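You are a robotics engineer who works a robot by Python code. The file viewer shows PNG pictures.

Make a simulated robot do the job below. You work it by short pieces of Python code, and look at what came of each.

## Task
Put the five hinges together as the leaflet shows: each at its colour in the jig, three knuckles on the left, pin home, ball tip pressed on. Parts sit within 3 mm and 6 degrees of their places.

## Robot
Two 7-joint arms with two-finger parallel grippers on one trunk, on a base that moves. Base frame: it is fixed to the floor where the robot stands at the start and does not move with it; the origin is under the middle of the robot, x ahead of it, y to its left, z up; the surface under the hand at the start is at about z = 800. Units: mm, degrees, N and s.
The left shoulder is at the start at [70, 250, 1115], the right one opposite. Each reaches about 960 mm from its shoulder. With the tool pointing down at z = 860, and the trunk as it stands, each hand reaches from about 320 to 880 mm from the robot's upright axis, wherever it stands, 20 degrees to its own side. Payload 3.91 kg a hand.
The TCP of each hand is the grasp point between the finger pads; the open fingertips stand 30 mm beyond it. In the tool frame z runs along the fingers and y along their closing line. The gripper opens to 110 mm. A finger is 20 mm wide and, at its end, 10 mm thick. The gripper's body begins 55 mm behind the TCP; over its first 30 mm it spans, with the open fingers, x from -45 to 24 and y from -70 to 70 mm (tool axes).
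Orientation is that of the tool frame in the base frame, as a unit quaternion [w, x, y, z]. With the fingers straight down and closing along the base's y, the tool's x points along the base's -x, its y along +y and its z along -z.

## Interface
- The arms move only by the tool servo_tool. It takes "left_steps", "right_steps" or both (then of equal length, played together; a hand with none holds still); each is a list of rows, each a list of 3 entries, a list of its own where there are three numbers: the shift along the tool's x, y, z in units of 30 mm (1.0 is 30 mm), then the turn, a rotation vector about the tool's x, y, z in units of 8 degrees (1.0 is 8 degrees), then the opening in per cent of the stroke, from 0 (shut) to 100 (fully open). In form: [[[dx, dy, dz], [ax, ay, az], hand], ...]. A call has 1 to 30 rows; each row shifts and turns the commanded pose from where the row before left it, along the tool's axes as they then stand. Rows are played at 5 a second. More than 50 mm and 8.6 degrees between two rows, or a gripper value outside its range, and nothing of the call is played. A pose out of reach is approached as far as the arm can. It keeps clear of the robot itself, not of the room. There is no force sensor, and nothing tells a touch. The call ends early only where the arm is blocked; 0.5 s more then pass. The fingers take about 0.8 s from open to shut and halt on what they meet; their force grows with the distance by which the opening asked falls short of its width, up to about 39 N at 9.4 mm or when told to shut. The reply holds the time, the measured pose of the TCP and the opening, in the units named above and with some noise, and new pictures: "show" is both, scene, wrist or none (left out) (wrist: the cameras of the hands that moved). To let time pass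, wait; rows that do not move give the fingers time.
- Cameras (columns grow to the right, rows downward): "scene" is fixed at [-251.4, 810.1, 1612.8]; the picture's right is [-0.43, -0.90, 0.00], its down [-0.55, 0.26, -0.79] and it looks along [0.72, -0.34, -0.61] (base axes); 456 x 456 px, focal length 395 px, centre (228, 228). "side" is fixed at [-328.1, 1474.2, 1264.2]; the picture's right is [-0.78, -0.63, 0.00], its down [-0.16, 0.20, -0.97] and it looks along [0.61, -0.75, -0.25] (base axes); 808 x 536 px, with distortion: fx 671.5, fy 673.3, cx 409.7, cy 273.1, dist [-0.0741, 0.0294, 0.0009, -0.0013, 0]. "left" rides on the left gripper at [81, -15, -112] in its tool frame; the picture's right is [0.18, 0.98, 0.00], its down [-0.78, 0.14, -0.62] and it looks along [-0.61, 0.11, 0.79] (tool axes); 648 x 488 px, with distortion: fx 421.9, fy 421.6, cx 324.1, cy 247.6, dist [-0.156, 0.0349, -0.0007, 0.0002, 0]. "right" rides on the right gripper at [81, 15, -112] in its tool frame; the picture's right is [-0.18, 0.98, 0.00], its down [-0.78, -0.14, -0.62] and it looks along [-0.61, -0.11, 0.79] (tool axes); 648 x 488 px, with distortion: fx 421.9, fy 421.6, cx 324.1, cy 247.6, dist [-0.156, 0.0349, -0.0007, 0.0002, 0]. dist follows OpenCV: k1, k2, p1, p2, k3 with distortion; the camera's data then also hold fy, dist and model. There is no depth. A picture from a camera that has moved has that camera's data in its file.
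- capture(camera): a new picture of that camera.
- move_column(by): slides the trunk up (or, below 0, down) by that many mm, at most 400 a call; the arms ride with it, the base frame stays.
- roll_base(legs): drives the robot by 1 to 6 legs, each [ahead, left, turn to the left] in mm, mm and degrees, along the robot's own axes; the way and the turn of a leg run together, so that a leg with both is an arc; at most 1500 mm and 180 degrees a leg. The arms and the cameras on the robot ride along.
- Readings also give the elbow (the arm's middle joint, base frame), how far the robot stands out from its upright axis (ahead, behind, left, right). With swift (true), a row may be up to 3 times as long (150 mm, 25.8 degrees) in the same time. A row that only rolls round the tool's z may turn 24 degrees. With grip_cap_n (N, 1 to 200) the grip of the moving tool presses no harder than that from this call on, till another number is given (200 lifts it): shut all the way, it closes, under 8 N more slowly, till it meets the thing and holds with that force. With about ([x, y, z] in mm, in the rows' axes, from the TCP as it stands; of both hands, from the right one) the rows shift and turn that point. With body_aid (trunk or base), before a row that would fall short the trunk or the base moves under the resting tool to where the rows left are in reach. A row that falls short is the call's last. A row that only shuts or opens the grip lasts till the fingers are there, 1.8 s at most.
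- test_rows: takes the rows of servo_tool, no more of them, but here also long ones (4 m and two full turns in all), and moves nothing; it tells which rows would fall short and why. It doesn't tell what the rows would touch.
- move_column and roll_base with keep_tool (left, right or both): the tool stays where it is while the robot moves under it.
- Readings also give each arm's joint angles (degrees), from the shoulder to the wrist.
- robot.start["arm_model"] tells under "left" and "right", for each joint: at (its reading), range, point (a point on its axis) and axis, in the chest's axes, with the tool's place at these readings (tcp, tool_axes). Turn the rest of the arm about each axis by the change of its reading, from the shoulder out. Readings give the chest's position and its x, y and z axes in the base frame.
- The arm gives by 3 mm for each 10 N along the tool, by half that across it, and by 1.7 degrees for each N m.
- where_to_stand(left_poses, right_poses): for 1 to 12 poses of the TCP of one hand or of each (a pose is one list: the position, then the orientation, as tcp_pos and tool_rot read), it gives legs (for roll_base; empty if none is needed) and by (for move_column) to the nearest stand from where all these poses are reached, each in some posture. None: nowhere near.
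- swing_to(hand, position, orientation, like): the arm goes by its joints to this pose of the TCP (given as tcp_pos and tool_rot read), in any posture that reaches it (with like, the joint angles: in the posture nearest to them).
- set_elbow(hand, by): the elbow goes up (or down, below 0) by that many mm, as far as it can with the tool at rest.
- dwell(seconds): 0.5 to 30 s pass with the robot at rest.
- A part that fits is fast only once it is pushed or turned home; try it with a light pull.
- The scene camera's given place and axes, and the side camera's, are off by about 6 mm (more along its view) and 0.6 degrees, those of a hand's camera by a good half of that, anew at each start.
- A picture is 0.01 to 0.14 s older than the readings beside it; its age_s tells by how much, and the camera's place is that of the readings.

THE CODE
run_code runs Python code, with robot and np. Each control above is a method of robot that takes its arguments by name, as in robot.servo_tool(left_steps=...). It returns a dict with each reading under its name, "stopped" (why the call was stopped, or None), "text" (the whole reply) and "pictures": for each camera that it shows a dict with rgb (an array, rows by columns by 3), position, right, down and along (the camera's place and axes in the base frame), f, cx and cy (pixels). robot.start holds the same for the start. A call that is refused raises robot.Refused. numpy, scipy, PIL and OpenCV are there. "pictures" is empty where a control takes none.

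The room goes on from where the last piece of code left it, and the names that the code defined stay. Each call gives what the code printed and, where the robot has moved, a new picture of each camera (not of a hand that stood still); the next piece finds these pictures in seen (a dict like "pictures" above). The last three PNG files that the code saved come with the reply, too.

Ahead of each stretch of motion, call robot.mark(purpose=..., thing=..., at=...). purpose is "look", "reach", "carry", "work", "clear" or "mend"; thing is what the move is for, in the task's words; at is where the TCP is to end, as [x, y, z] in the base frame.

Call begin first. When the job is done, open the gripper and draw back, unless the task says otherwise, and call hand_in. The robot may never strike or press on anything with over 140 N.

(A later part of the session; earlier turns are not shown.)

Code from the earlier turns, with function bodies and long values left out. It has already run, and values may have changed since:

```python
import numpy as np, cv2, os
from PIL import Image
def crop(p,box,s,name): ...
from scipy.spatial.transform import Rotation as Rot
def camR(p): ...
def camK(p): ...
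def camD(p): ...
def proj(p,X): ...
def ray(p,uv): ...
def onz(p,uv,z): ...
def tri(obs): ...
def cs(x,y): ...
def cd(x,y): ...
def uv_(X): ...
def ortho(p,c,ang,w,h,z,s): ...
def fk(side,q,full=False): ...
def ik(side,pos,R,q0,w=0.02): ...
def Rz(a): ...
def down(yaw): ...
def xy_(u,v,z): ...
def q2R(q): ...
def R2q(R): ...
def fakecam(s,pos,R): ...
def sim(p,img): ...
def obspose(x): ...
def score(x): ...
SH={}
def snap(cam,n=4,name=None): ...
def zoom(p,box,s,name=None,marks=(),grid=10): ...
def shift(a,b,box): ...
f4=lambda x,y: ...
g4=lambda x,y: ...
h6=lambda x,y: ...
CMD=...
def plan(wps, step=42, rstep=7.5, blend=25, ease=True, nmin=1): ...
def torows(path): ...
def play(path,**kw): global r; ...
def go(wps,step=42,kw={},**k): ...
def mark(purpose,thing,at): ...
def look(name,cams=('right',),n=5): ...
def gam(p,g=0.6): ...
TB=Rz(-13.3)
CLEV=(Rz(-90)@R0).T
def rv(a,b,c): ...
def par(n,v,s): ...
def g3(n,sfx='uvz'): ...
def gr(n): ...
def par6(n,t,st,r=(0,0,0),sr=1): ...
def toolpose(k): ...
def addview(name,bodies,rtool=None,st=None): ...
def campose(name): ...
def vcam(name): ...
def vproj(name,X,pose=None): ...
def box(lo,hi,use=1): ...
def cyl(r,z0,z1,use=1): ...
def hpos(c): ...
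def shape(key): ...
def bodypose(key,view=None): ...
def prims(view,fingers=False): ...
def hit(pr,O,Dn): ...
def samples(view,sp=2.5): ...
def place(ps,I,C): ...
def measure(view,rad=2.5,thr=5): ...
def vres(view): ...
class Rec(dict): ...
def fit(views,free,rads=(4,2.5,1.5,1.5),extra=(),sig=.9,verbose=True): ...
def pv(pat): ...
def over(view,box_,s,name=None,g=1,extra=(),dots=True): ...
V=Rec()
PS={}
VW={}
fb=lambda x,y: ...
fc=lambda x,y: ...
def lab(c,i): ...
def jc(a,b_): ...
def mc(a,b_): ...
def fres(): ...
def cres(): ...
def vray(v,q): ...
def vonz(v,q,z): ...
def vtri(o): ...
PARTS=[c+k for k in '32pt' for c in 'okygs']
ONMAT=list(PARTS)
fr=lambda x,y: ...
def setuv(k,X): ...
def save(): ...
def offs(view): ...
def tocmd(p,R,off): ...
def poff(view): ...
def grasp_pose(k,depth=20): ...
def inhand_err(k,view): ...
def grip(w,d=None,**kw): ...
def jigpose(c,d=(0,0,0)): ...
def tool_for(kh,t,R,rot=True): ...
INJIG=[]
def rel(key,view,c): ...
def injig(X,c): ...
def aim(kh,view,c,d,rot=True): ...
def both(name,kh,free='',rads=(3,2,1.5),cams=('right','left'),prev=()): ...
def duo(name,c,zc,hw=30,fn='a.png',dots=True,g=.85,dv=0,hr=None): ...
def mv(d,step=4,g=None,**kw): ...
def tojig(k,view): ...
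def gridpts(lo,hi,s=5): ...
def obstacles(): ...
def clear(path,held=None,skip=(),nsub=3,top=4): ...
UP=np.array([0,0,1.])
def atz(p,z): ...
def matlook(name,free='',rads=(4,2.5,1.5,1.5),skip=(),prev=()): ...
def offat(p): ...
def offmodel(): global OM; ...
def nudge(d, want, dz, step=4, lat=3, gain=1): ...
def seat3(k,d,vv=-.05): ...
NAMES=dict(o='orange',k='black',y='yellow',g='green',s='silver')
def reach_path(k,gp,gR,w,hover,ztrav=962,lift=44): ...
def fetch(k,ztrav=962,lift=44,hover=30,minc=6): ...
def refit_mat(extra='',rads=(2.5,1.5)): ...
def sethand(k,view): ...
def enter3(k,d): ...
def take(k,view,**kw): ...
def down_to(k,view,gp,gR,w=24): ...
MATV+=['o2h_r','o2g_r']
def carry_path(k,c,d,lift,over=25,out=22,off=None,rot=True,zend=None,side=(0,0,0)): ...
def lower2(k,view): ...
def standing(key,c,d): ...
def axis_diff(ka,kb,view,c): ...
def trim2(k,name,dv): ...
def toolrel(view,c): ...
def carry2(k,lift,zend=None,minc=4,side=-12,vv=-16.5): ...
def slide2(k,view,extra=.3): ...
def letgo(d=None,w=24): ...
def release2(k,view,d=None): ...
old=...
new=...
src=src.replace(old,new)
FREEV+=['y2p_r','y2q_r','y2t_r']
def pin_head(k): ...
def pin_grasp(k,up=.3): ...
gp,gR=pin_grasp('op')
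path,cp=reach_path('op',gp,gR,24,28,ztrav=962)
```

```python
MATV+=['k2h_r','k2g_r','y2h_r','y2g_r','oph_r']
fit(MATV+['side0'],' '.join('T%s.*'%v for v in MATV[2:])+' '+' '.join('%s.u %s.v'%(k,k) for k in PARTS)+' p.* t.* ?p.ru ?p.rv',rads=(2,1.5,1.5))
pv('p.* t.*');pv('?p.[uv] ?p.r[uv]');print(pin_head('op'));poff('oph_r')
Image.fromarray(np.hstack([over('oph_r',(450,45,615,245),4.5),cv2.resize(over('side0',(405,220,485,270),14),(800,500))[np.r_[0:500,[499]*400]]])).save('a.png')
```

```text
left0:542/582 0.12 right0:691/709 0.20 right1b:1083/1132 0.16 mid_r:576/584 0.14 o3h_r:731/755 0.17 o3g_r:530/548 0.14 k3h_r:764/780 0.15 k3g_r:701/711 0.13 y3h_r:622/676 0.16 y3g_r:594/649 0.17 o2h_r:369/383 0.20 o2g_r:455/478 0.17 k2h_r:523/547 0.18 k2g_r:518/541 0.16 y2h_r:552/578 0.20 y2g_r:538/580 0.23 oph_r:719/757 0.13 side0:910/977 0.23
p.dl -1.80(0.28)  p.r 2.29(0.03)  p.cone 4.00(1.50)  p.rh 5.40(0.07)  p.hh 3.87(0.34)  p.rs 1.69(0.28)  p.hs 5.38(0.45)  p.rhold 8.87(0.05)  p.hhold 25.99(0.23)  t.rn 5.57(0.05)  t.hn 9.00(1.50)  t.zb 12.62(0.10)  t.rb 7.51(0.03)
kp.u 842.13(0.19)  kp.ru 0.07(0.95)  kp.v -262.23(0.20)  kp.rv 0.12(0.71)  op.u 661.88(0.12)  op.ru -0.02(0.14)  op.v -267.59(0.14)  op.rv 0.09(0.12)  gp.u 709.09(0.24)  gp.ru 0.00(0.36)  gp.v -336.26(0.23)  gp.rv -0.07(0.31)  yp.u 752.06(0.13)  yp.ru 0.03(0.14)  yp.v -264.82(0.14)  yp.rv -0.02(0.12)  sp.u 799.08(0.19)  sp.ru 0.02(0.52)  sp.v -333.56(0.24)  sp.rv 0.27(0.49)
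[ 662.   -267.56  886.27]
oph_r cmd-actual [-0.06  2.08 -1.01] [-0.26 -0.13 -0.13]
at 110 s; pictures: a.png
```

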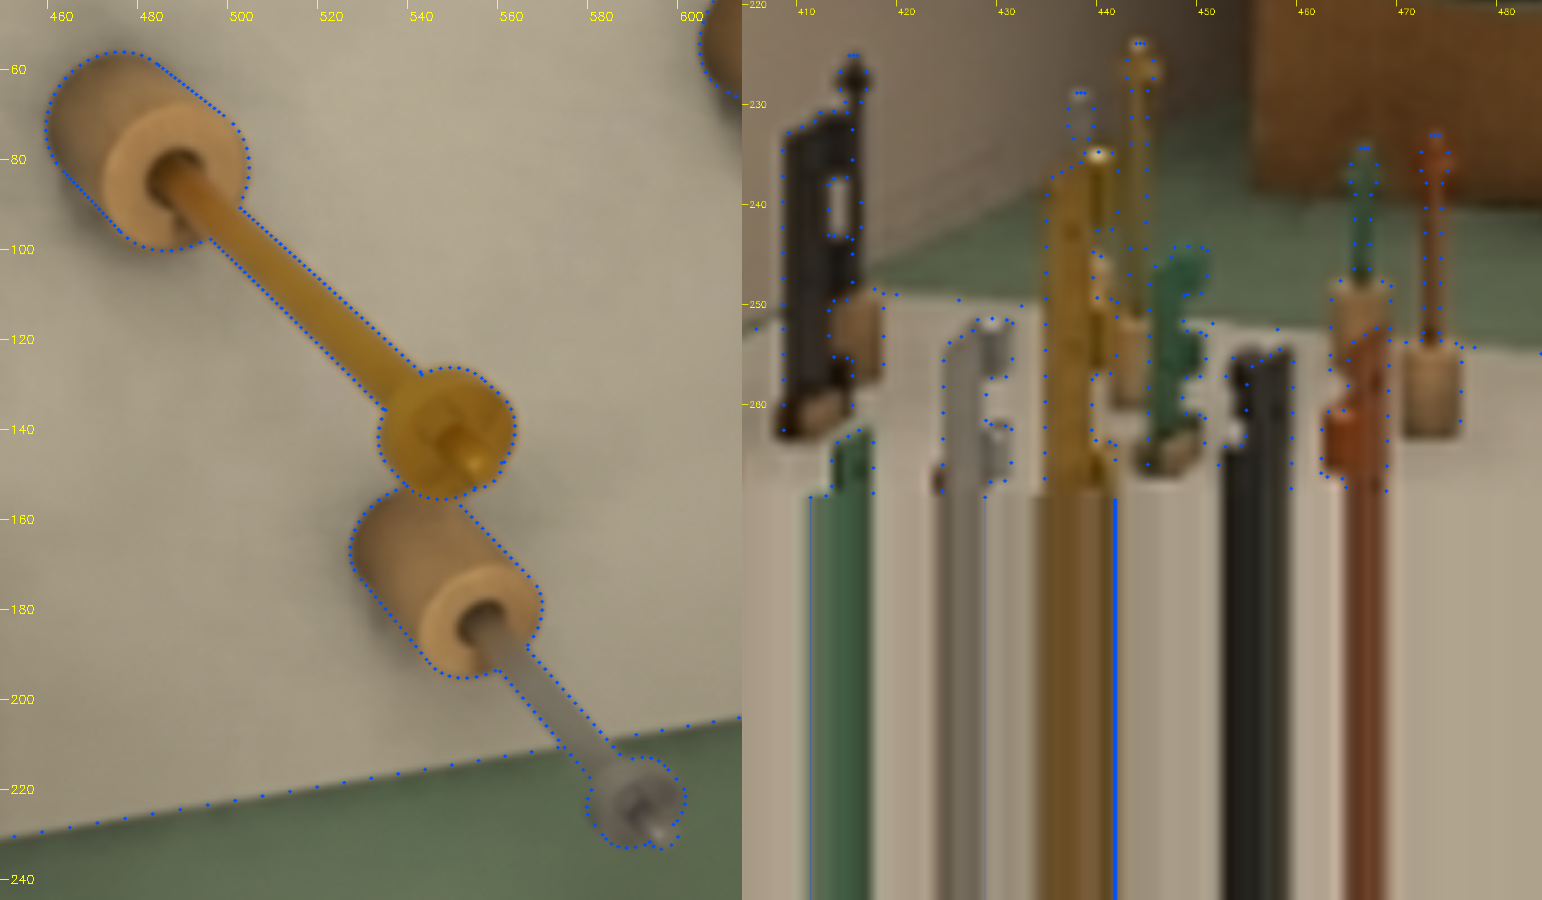

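```python
def pin_err(k,view):
    p,R=toolpose(view);gp,gR=pin_grasp(k);e=p-gp;print('tool - wanted',e,Rot.from_matrix(R@gR.T).as_rotvec(degrees=True));return e
gp,gR=pin_grasp('op');path=down_to('op','oph_r',gp,gR)
if clear(path)>4:
    play(path);v=matlook('opg',free='op.* p.dl p.hh',prev=['oph_r','k3h_r','k3g_r']);e=pin_err('op',v);pv('p.dl p.hh')
    Image.fromarray(np.hstack([over(v,(270,110,380,240),7),over(v,(270,110,380,240),7,dots=False,g=.8)])).save('a.png')
```

```text
clearance [('finger', 'op', 5.8), ('finger', 'g3', 53.1), ('finger', 'yp', 55.6), ('body', 'yp', 60.7)]
t 111.3 rows 3 cmd [ 661.47 -266.25  916.09] read-cmd [ 1.43 -1.43  1.31] rot [0.43 0.18 0.15] w 23.8 stopped None
opg_r:779/828 0.17 oph_r:719/757 0.13 k3h_r:765/779 0.15 k3g_r:703/711 0.13
opg_r cmd-actual [ 0.13  1.49 -0.94] [-0.36 -0.22 -0.13]
tool - wanted [-0.65 -0.18  0.58] [0.18 0.09 0.01]
p.dl -1.92(0.15)  p.hh 4.11(0.16)
at 111 s; pictures: scene, right, side, a.png
```

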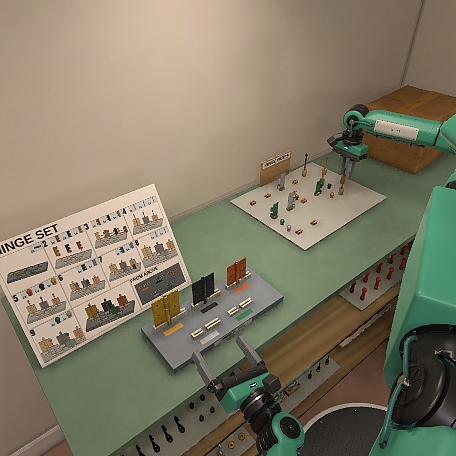

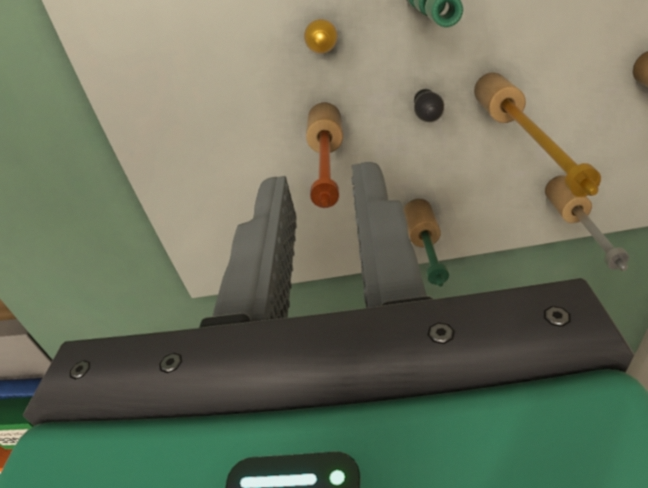

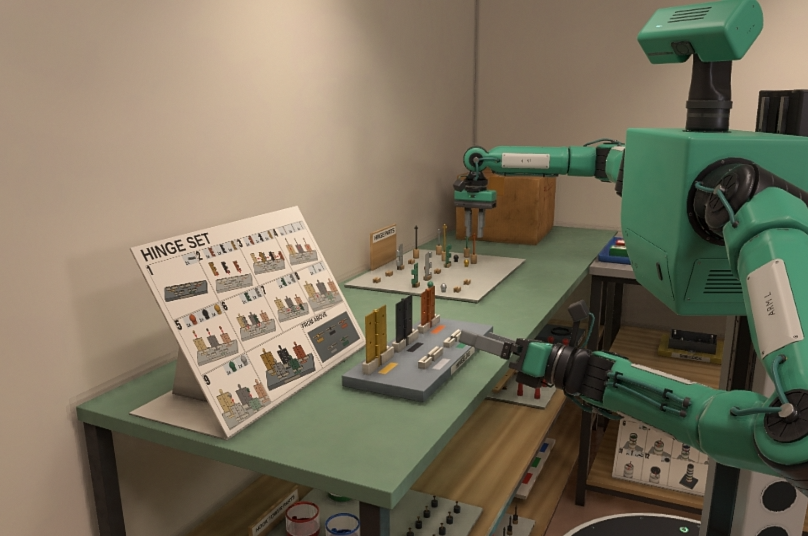

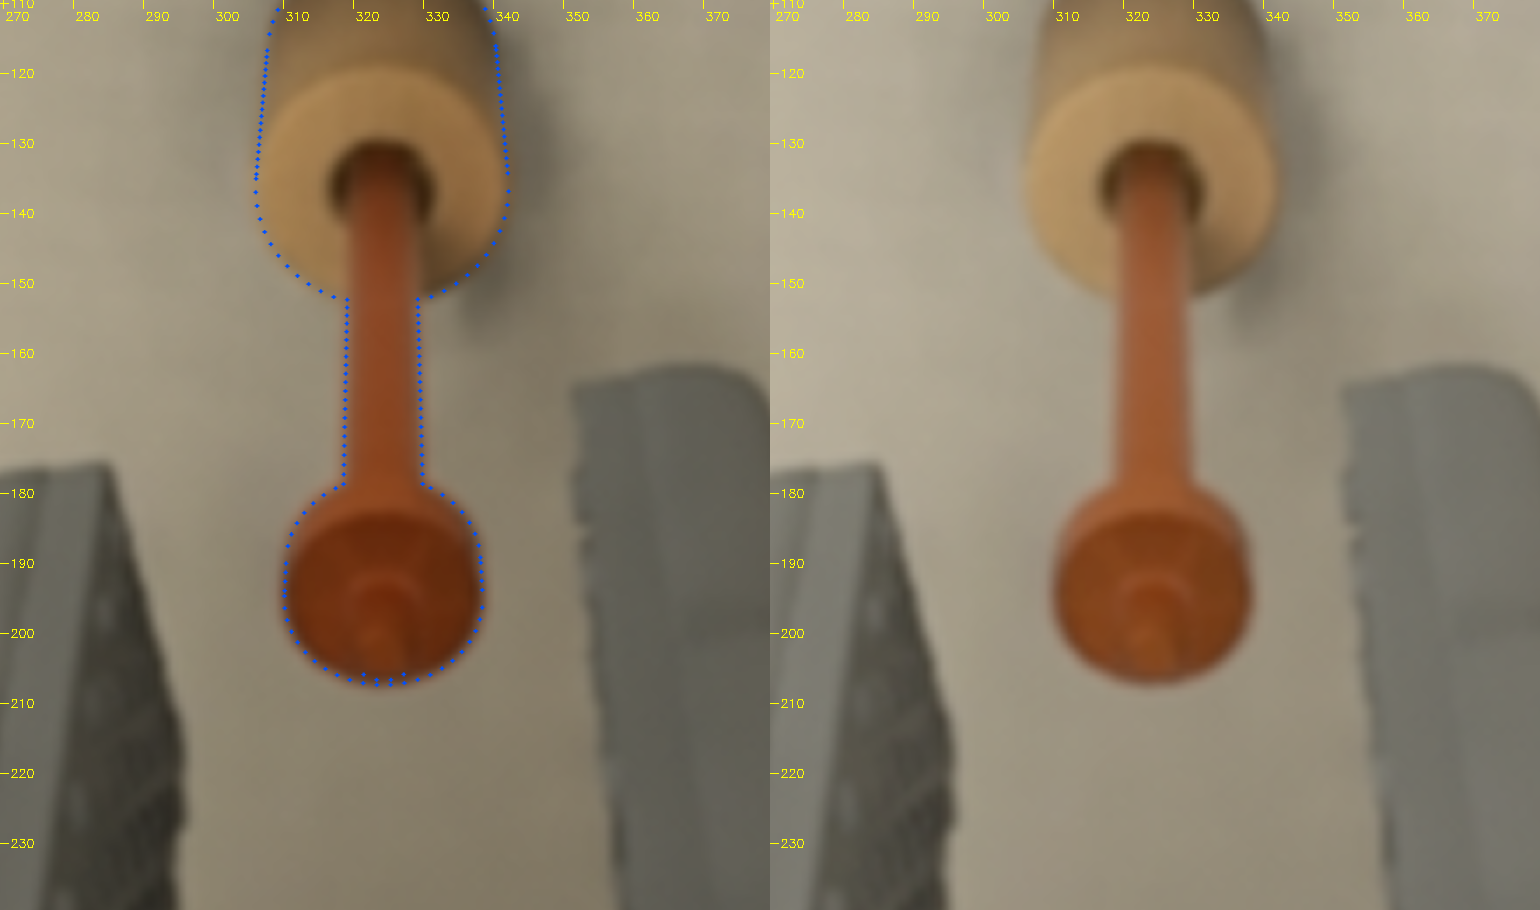

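```python
def take_pin(k,e,cap=25):
    grip(0,tuple(-e*[.8,.6,1]-[0,0,.1]) if np.abs(e).max()>.35 else None,grip_cap_n=cap)
    v=matlook(k+'c',skip=(k,));p,Rt=toolpose(v);F=Rt@CLEV;d=F.T@(pin_head(k)-p);print('head in hand',d)
    par6(k+'h',(.1,d[1],d[2]),(.2,.4,.35),r=(0,0,0),sr=(1.5,1.5,.01));VW[v]['bodies'].append(k+'h');ONMAT.remove(k)
    VW[v]['hide']=[(295,0,352,int(vproj(v,g3(k)+[0,-9,V['mat.z']+26])[1])+2)]
    fit([v],k+'h.*',rads=(2.5,1.5));pv(k+'h.*');return v
v=take_pin('op',e)
Image.fromarray(np.hstack([over(v,(270,110,380,240),7),over(v,(270,110,380,240),7,dots=False,g=.8)])).save('a.png')
```

```text
t 112.5 rows 2 cmd [ 662.   -266.14  915.42] read-cmd [-0.18 -1.79  1.28] rot [0.25 0.03 0.15] w 10.0 stopped None
opc_r:671/731 0.18
opc_r cmd-actual [-0.1   1.61 -1.05] [-0.29 -0.14 -0.14]
head in hand [ -0.09   0.13 -30.31]
opc_r:669/729 0.17
oph.u 0.04(0.12)  oph.ru 0.42(1.34)  oph.v -0.44(0.21)  oph.rv 0.23(0.43)  oph.z -30.01(0.31)  oph.rz -0.00(0.01)
at 112 s; pictures: scene, right, side, a.png
```

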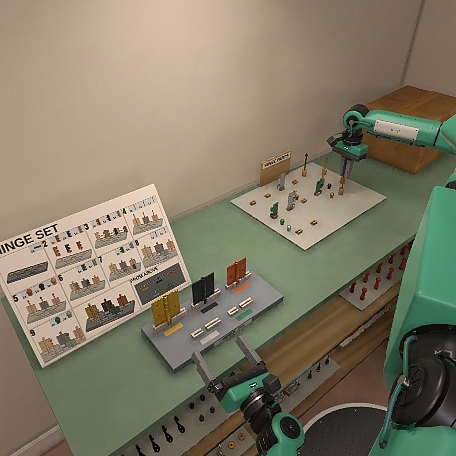

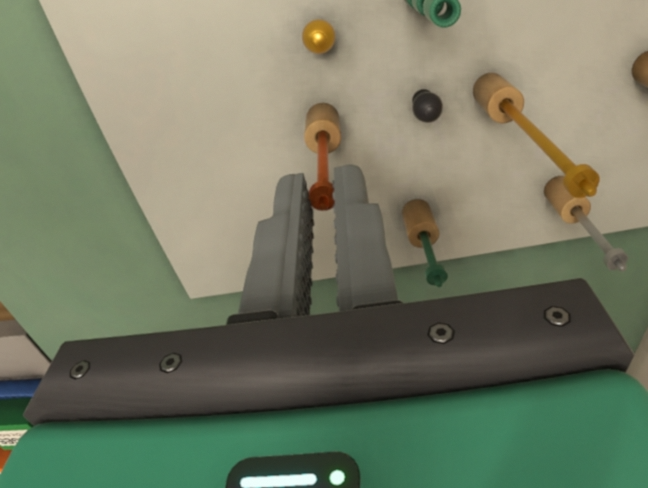

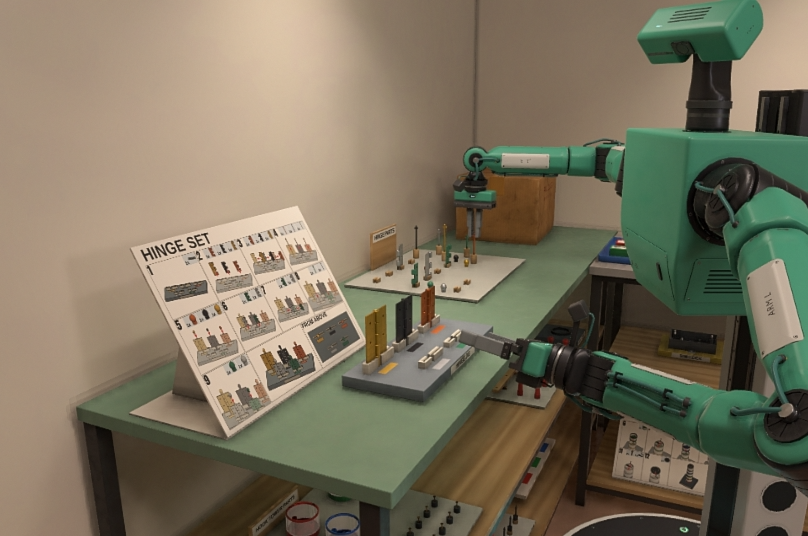

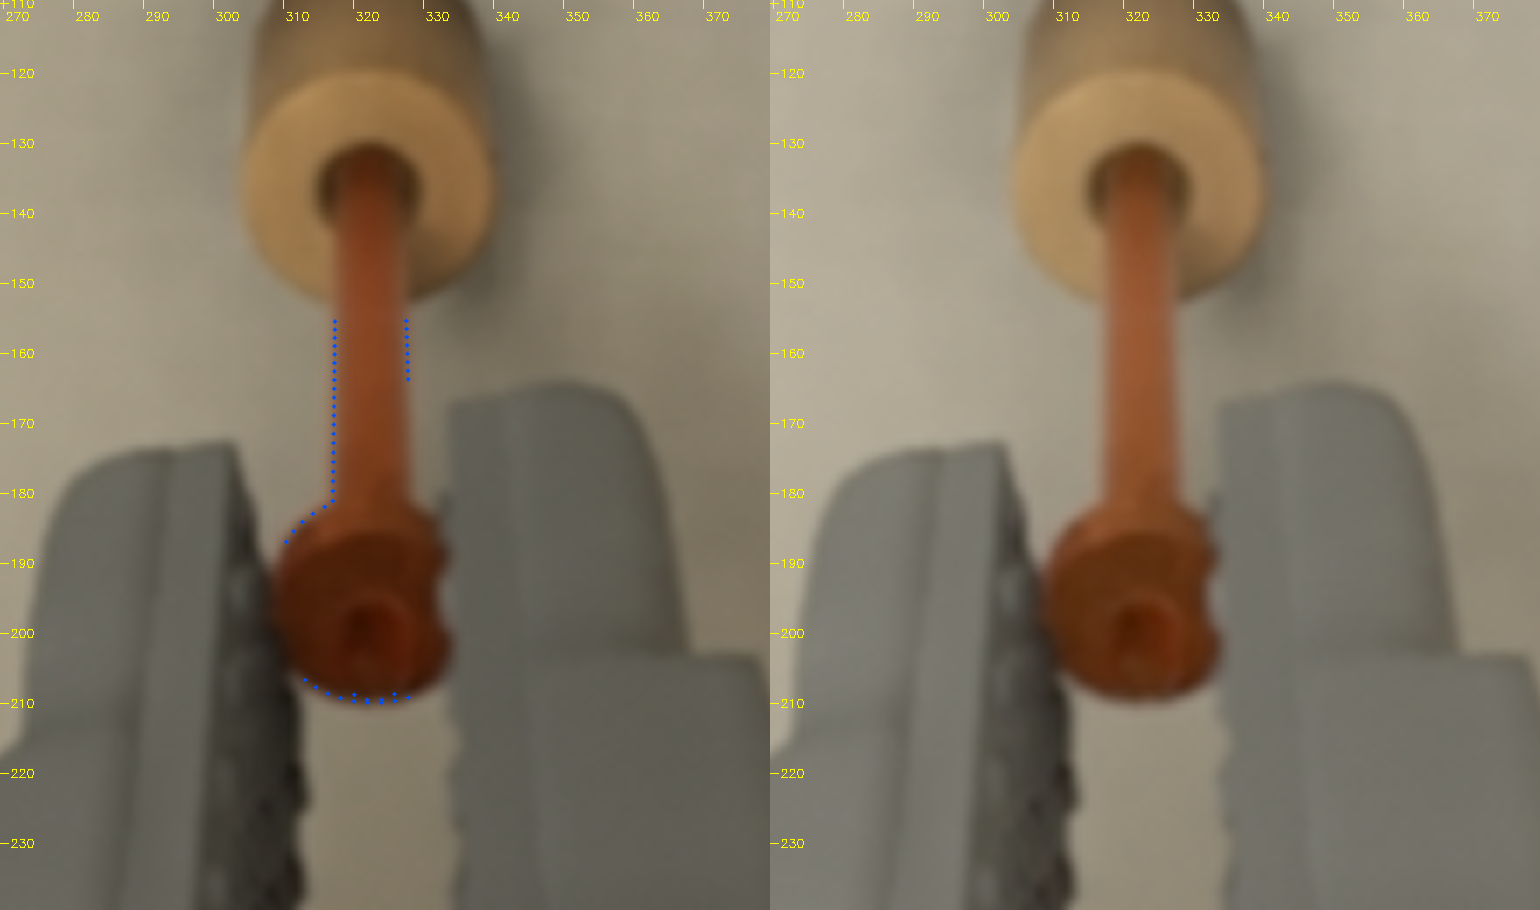

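```python
par('p.dl',-2,.15);par('p.hh',4,.1);par('p.rh',5.45,.1);par('p.cone',.8,.5)
def bore(c,z=None):
    t,R=bodypose(c+'3j');return t+R[:,2]*(V['H.'+c] if z is None else z)
def pin_rel(k,view):
    c=k[0];t,R=bodypose(k+'h',view);Lp=V['H.'+c]+V['p.dl'];J=gr('jig').T;b0=bore(c)
    tip=J@(t-R[:,2]*Lp-b0);head=J@(t-b0);a=np.degrees((J@R[:,2])[:2]);print(k,'tip',tip,'head',head,'lean(u,v) deg',a);return tip,head
def carry_pin(k,lift,minc=3.5,hov=6):
    c=k[0];Lp=V['H.'+c]+V['p.dl'];d=injig(bore(c),c)+[0,0,hov+Lp]
    path,cp=carry_path(k,c,d,lift,over=16,out=32,off=offat(jigpose(c,d+[0,0,30])[0]),rot=False);print(len(path))
    if clear(path,k+'h',skip=(k+'_hold','mat'),top=5)<minc: return
    mark('carry',NAMES[c]+' pin',cp-UP*(hov+Lp));play(path)
    for a in('ru','rv'): V[k+'h.'+a]=0
    pinlook(k,k+'p')
def pinlook(k,name,show=True):
    c=k[0];look(name,('right','left'));bd=['jig']+INJIG+[k+'h']
    addview(name+'_r',bd[:-1],st=1.);addview(name+'_l',bd[:-1],rtool=name+'_r',st=1.);vs=[name+'_r',name+'_l']
    fit(vs,'T%s_?.*'%name,rads=(4,2.5),verbose=False)
    for v in vs: VW[v]['bodies']=bd
    fit(vs,'T%s_?.* %sh.* %s3j.* %s2j.*'%(name,k,c,c),rads=(3.5,2.5,1.5,1.5));poff(name+'_r');pv(k+'h.*')
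    tip,head=pin_rel(k,name+'_r')
    if show: duo(name,c,V['H.'+c]+8,26)
    return tip,head
carry_pin('op',60)
```

```text
22
clearance [('held', 'o3j', 6.7), ('held', 'o2j', 8.5), ('held', 'yt', 34.3), ('held', 'kt', 44.8), ('held', 'g3', 56.1)]
t 117.5 rows 22 cmd [ 538.46  341.78 1013.44] read-cmd [-0.21 -2.19  1.76] rot [ 0.07 -0.05  0.14] w 10.0 stopped None
opp_r:659/684 0.20 opp_l:1491/1593 0.17
opp_r cmd-actual [ 0.46  1.13 -2.3 ] [-0.07  0.02 -0.14]
oph.u 0.02(0.10)  oph.ru 0.58(0.28)  oph.v -0.46(0.19)  oph.rv 0.41(0.15)  oph.z -30.01(0.30)  oph.rz 0.00(0.01)
op tip [-0.28  0.81  6.43] head [ 0.11  0.04 84.39] lean(u,v) deg [ 0.29 -0.56]
at 118 s; pictures: scene, right, side, a.png
```

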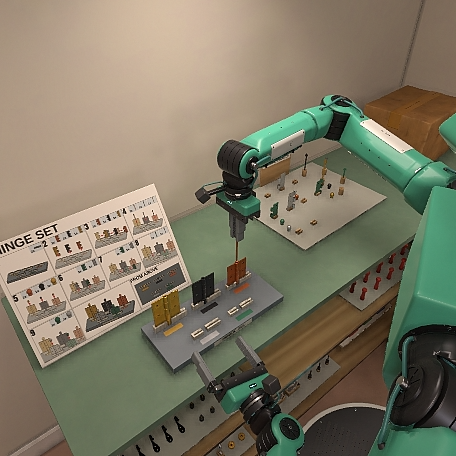

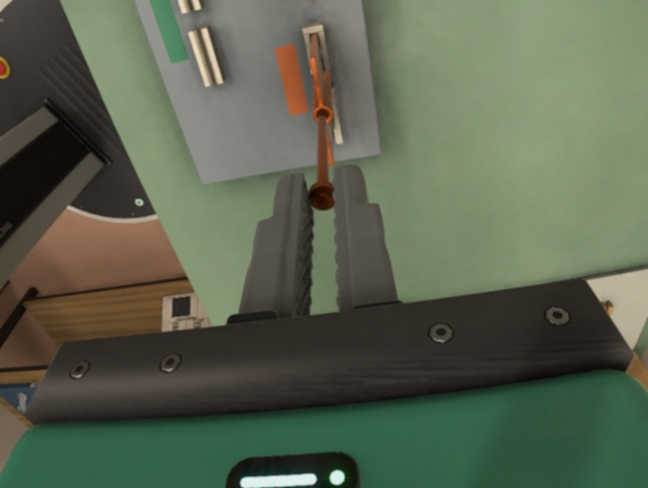

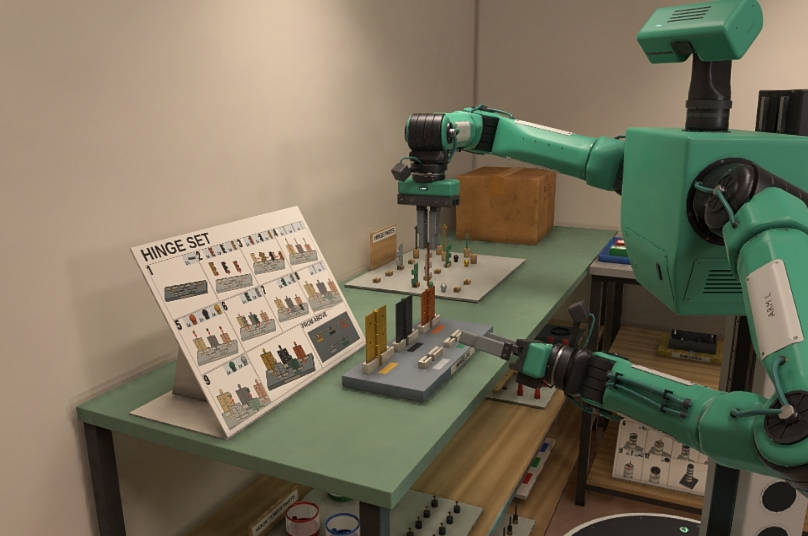

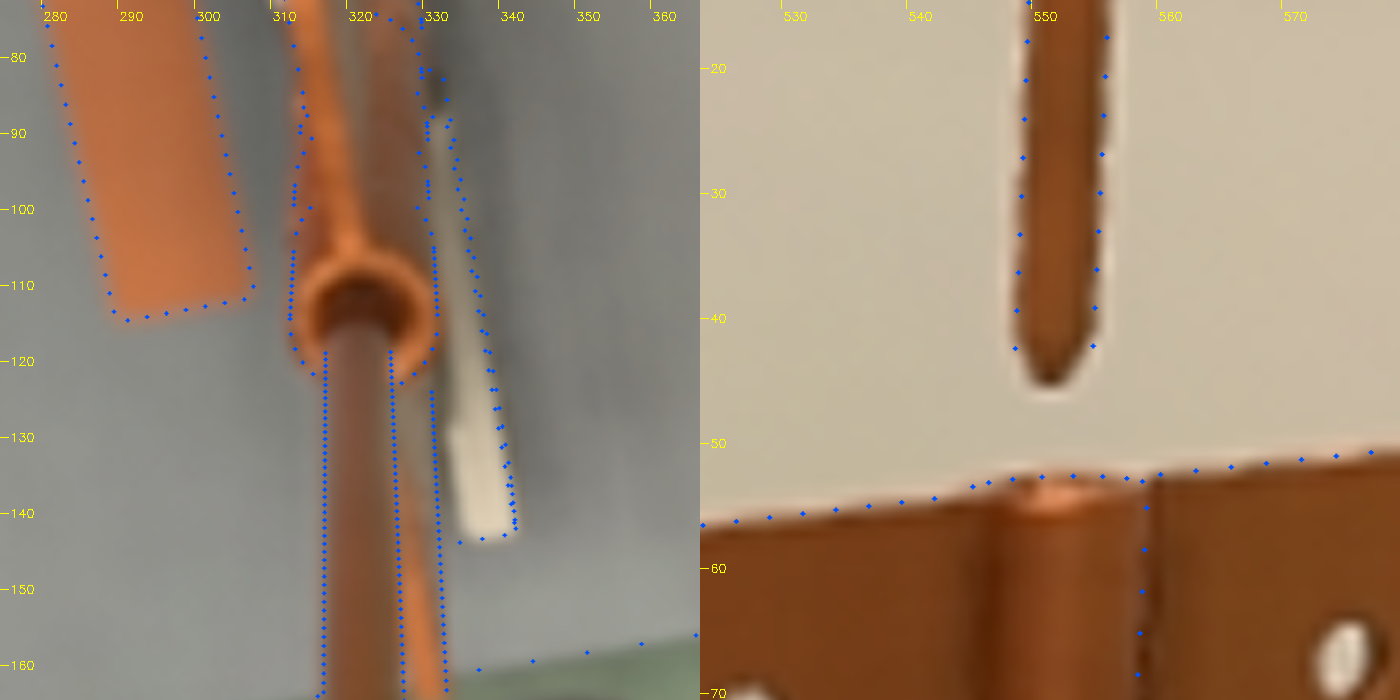

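```python
par('p.cone',3,.3)
tip,head=pin_rel('op','opp_r')
def feed(k,tip,head,depth,step=8):
    c=k[0];Lp=V['H.'+c]+V['p.dl'];M=TB.T@gr('jig');p0=CMD['p'].copy();w=[]
    def at(dp): # keep the part of the pin that is in the top knuckle on the axis
        f=np.clip((dp-8)/Lp,0,1);o=tip*(1-f)+head*f;return p0+M@np.array([-o[0],-o[1],-(tip[2]+dp)])
    if tip[2]>2: w+=[(at(-2),None,None,3.5),(at(4),None,None,4)]
    go(w+[(at(depth),None,None,step)])
mark('work','orange pin',CMD['p']-UP*head[2])
feed('op',tip,head,36);tip,head=pinlook('op','opq')
```

```text
op tip [-0.28  0.81  6.43] head [ 0.11  0.04 84.39] lean(u,v) deg [ 0.29 -0.56]
t 119.6 rows 8 cmd [538.61 341.25 971.  ] read-cmd [-0.35 -2.08  2.4 ] rot [0.16 0.02 0.14] w 10.0 stopped None
opq_r:648/700 0.19 opq_l:1508/1597 0.16
opq_r cmd-actual [-0.08  2.05 -1.97] [-0.12 -0.01 -0.17]
oph.u 0.03(0.12)  oph.ru 0.98(0.49)  oph.v -0.40(0.17)  oph.rv 0.24(0.34)  oph.z -29.98(0.28)  oph.rz -0.00(0.01)
op tip [  0.27   0.2  -36.32] head [ 0.47 -1.17 41.63] lean(u,v) deg [ 0.15 -1.01]
at 120 s; pictures: scene, right, side, a.png
```

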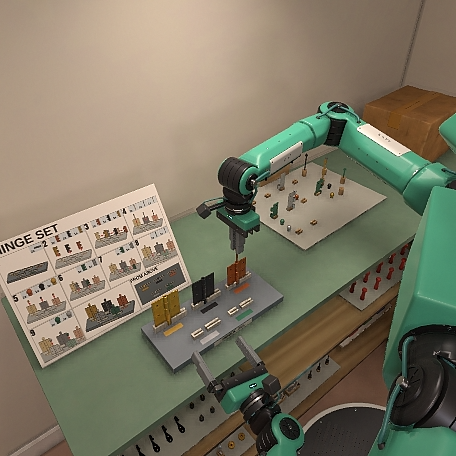

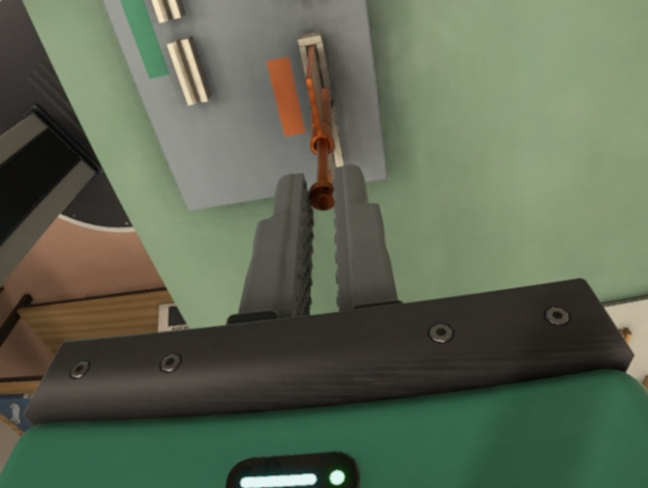

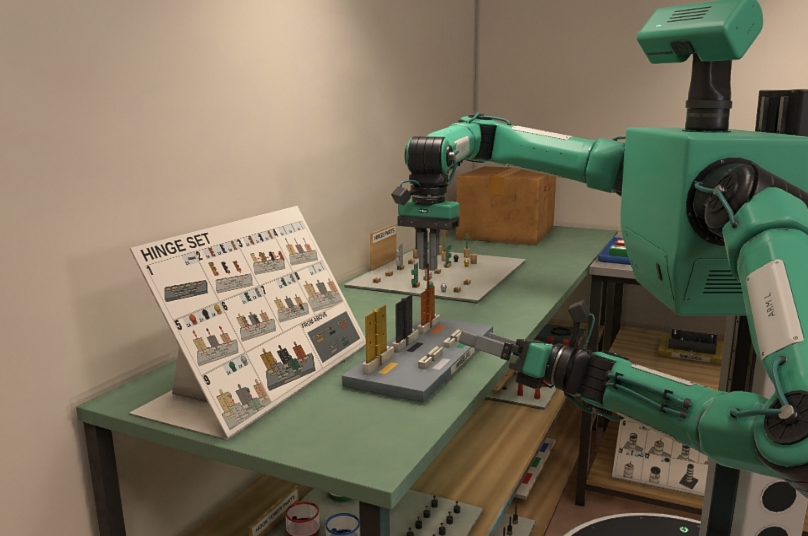

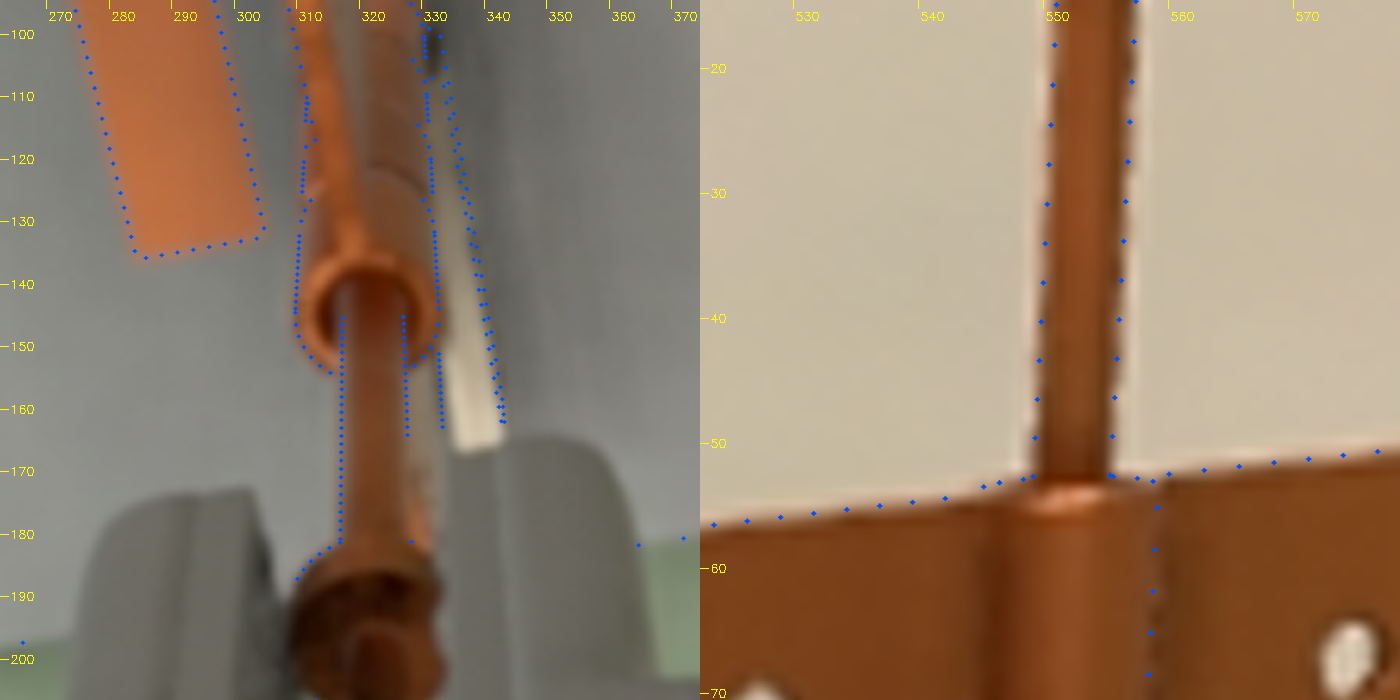

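```python
def feed_on(head,zleft,step=8,g=.85):
    M=TB.T@gr('jig');p0=CMD['p'].copy();l=np.array([-head[0]*g,-head[1]*g,0]);dz=head[2]-zleft
    go([(p0+M@(l-[0,0,dz*.3]),None,None,step),(p0+M@(l-[0,0,dz-4]),None,None,step),(p0+M@(l-[0,0,dz]),None,None,3.5)])
feed_on(head,1.0);tip,head=pinlook('op','opr');duo('opr','o',82,16,dots=False)
```

```text
t 121.3 rows 7 cmd [538.21 342.24 930.37] read-cmd [-1.08 -1.77  2.33] rot [0.16 0.02 0.14] w 10.0 stopped None
opr_r:657/713 0.16 opr_l:1458/1552 0.16
opr_r cmd-actual [ 0.65  1.59 -1.93] [-0.12 -0.02 -0.13]
oph.u 0.04(0.18)  oph.ru 0.45(1.37)  oph.v -0.39(0.25)  oph.rv -0.13(1.48)  oph.z -30.03(0.31)  oph.rz 0.00(0.01)
op tip [  0.23   0.91 -77.03] head [-0.07  0.26  0.94] lean(u,v) deg [-0.22 -0.48]
at 121 s; pictures: scene, right, side, a.png
```

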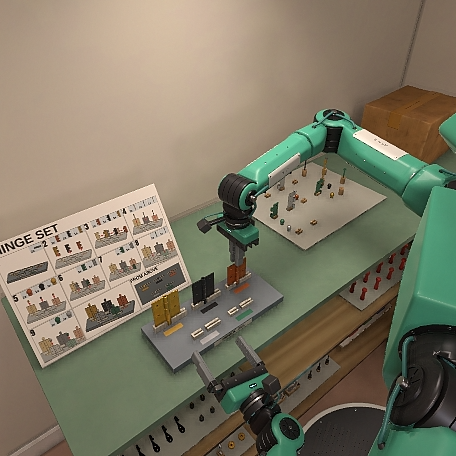

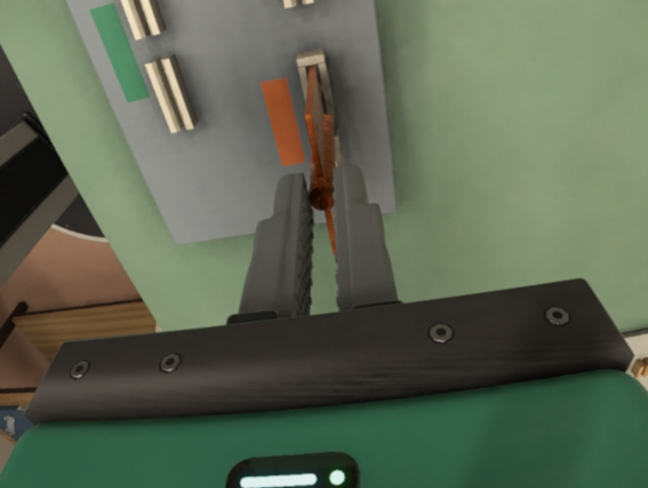

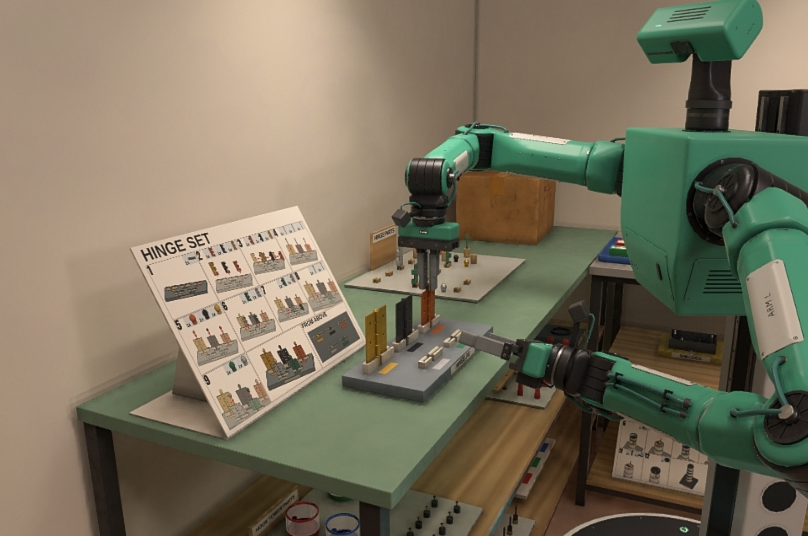

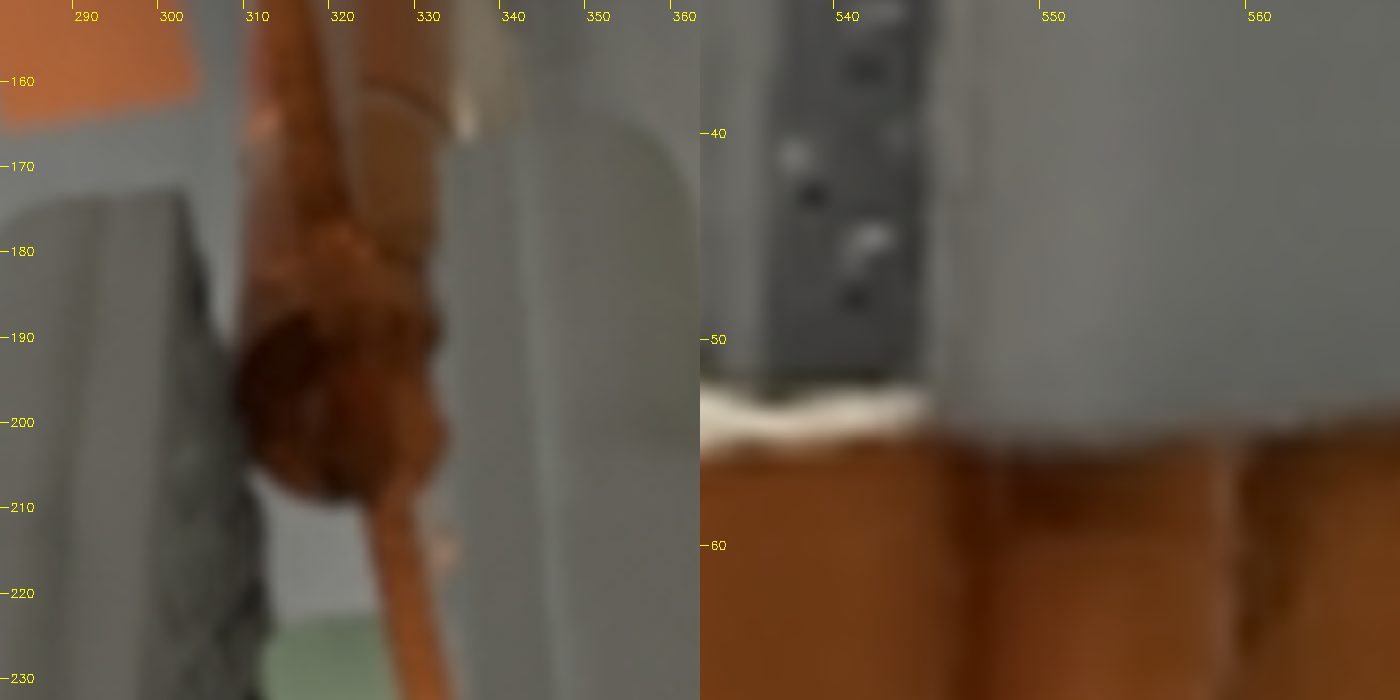

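```python
Z0=CMD['p'].copy()
mv((0,0,-5),step=2);tip,head=pinlook('op','ops',show=False);rel('o3j',None,'o');rel('o2j',None,'o');duo('ops','o',82,16,dots=False)
```

```text
t 122.2 rows 4 cmd [538.21 342.24 925.37] read-cmd [-0.76 -1.75  7.13] rot [0.16 0.02 0.14] w 10.0 stopped None
ops_r:664/718 0.17 ops_l:1459/1548 0.16
ops_r cmd-actual [ 0.42  1.57 -6.49] [-0.12  0.03 -0.17]
oph.u 0.03(0.18)  oph.ru 0.36(1.42)  oph.v -0.36(0.25)  oph.rv -0.15(1.48)  oph.z -30.04(0.31)  oph.rz -0.00(0.01)
op tip [  0.33   0.87 -77.48] head [-0.04  0.34  0.49] lean(u,v) deg [-0.28 -0.39]
o3j from its place [-0.05 -0.6   0.3 ] tilt/turn [ 0.02  0.09 -0.3 ]
o2j from its place [-0.04 -0.45  0.32] tilt/turn [ 0.   -0.12 -0.17]
at 122 s; pictures: scene, side, a.png
```

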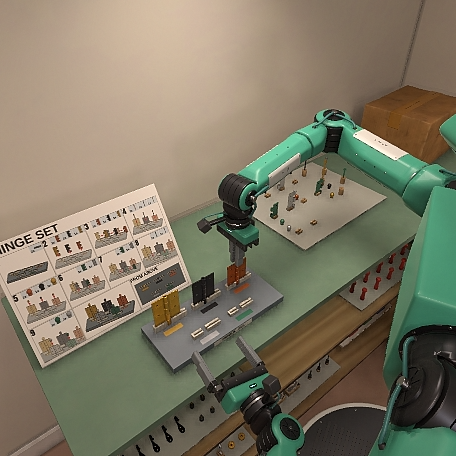

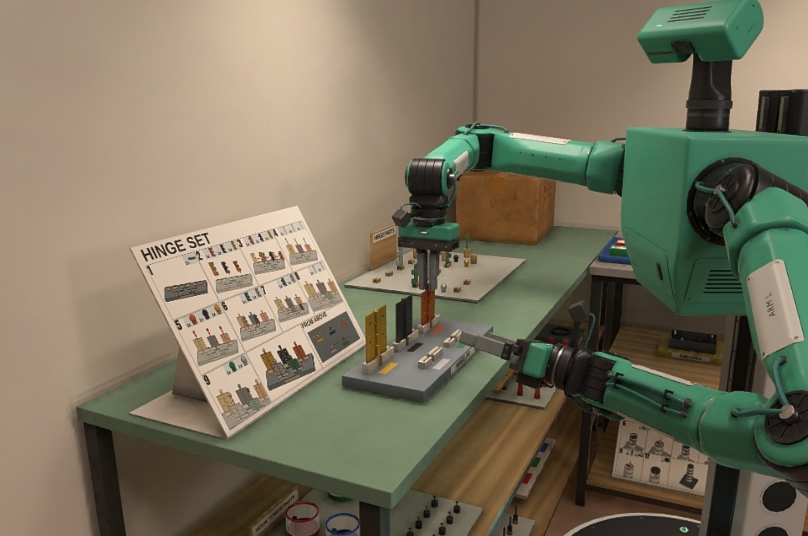

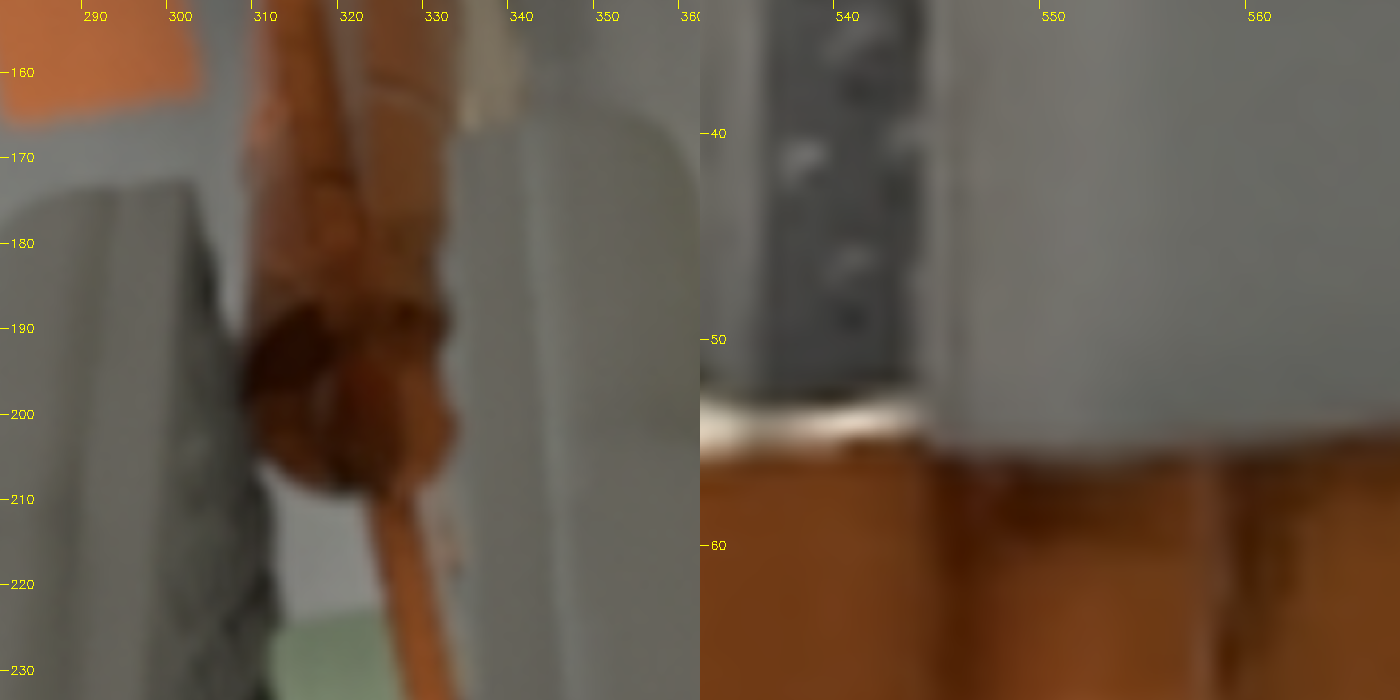

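```python
go([(Z0+UP*1.8,None,None,3)]);look('opu',('right','left'))
addview('opu_r',['jig']+[k for k in INJIG if k[0]!='o'],st=1.);fit(['opu_r'],'Topu_r.*',rads=(4,2.5,1.5));poff('opu_r');print('hand rose',toolpose('opu_r')[0]-toolpose('ops_r')[0])
def moved(a,b,c):
    o=[]
    for dv in(1,-1):
        q=vproj(a,jigpose(c,(0,dv*(V['W.'+c]/2+3),V['H.'+c]*.5))[0]);x,y=q.round().astype(int);o.append(shift(SH[a],SH[b],(x-8,y-10,x+8,y+10)))
    print('leaf holes moved px',o,'jig',shift(SH[a],SH[b],(335,222,430,252)))
moved('ops_l','opu_l','o')
Image.fromarray(np.hstack([zoom(SH[n],(500,20,610,165),6.5) for n in('ops_l','opu_l')])).save('a.png')
```

```text
t 123.3 rows 4 cmd [538.21 342.24 932.17] read-cmd [-0.88 -1.82  1.93] rot [0.16 0.02 0.14] w 10.0 stopped None
opu_r:514/605 0.16
opu_r cmd-actual [ 0.64  1.88 -2.1 ] [-0.06 -0.04 -0.13]
hand rose [-0.22 -0.32  2.41]
leaf holes moved px [array([0.38, 0.08], dtype=float32), array([0.57, 0.01], dtype=float32)] jig [0.14 0.44]
at 123 s; pictures: scene, side, a.png
```

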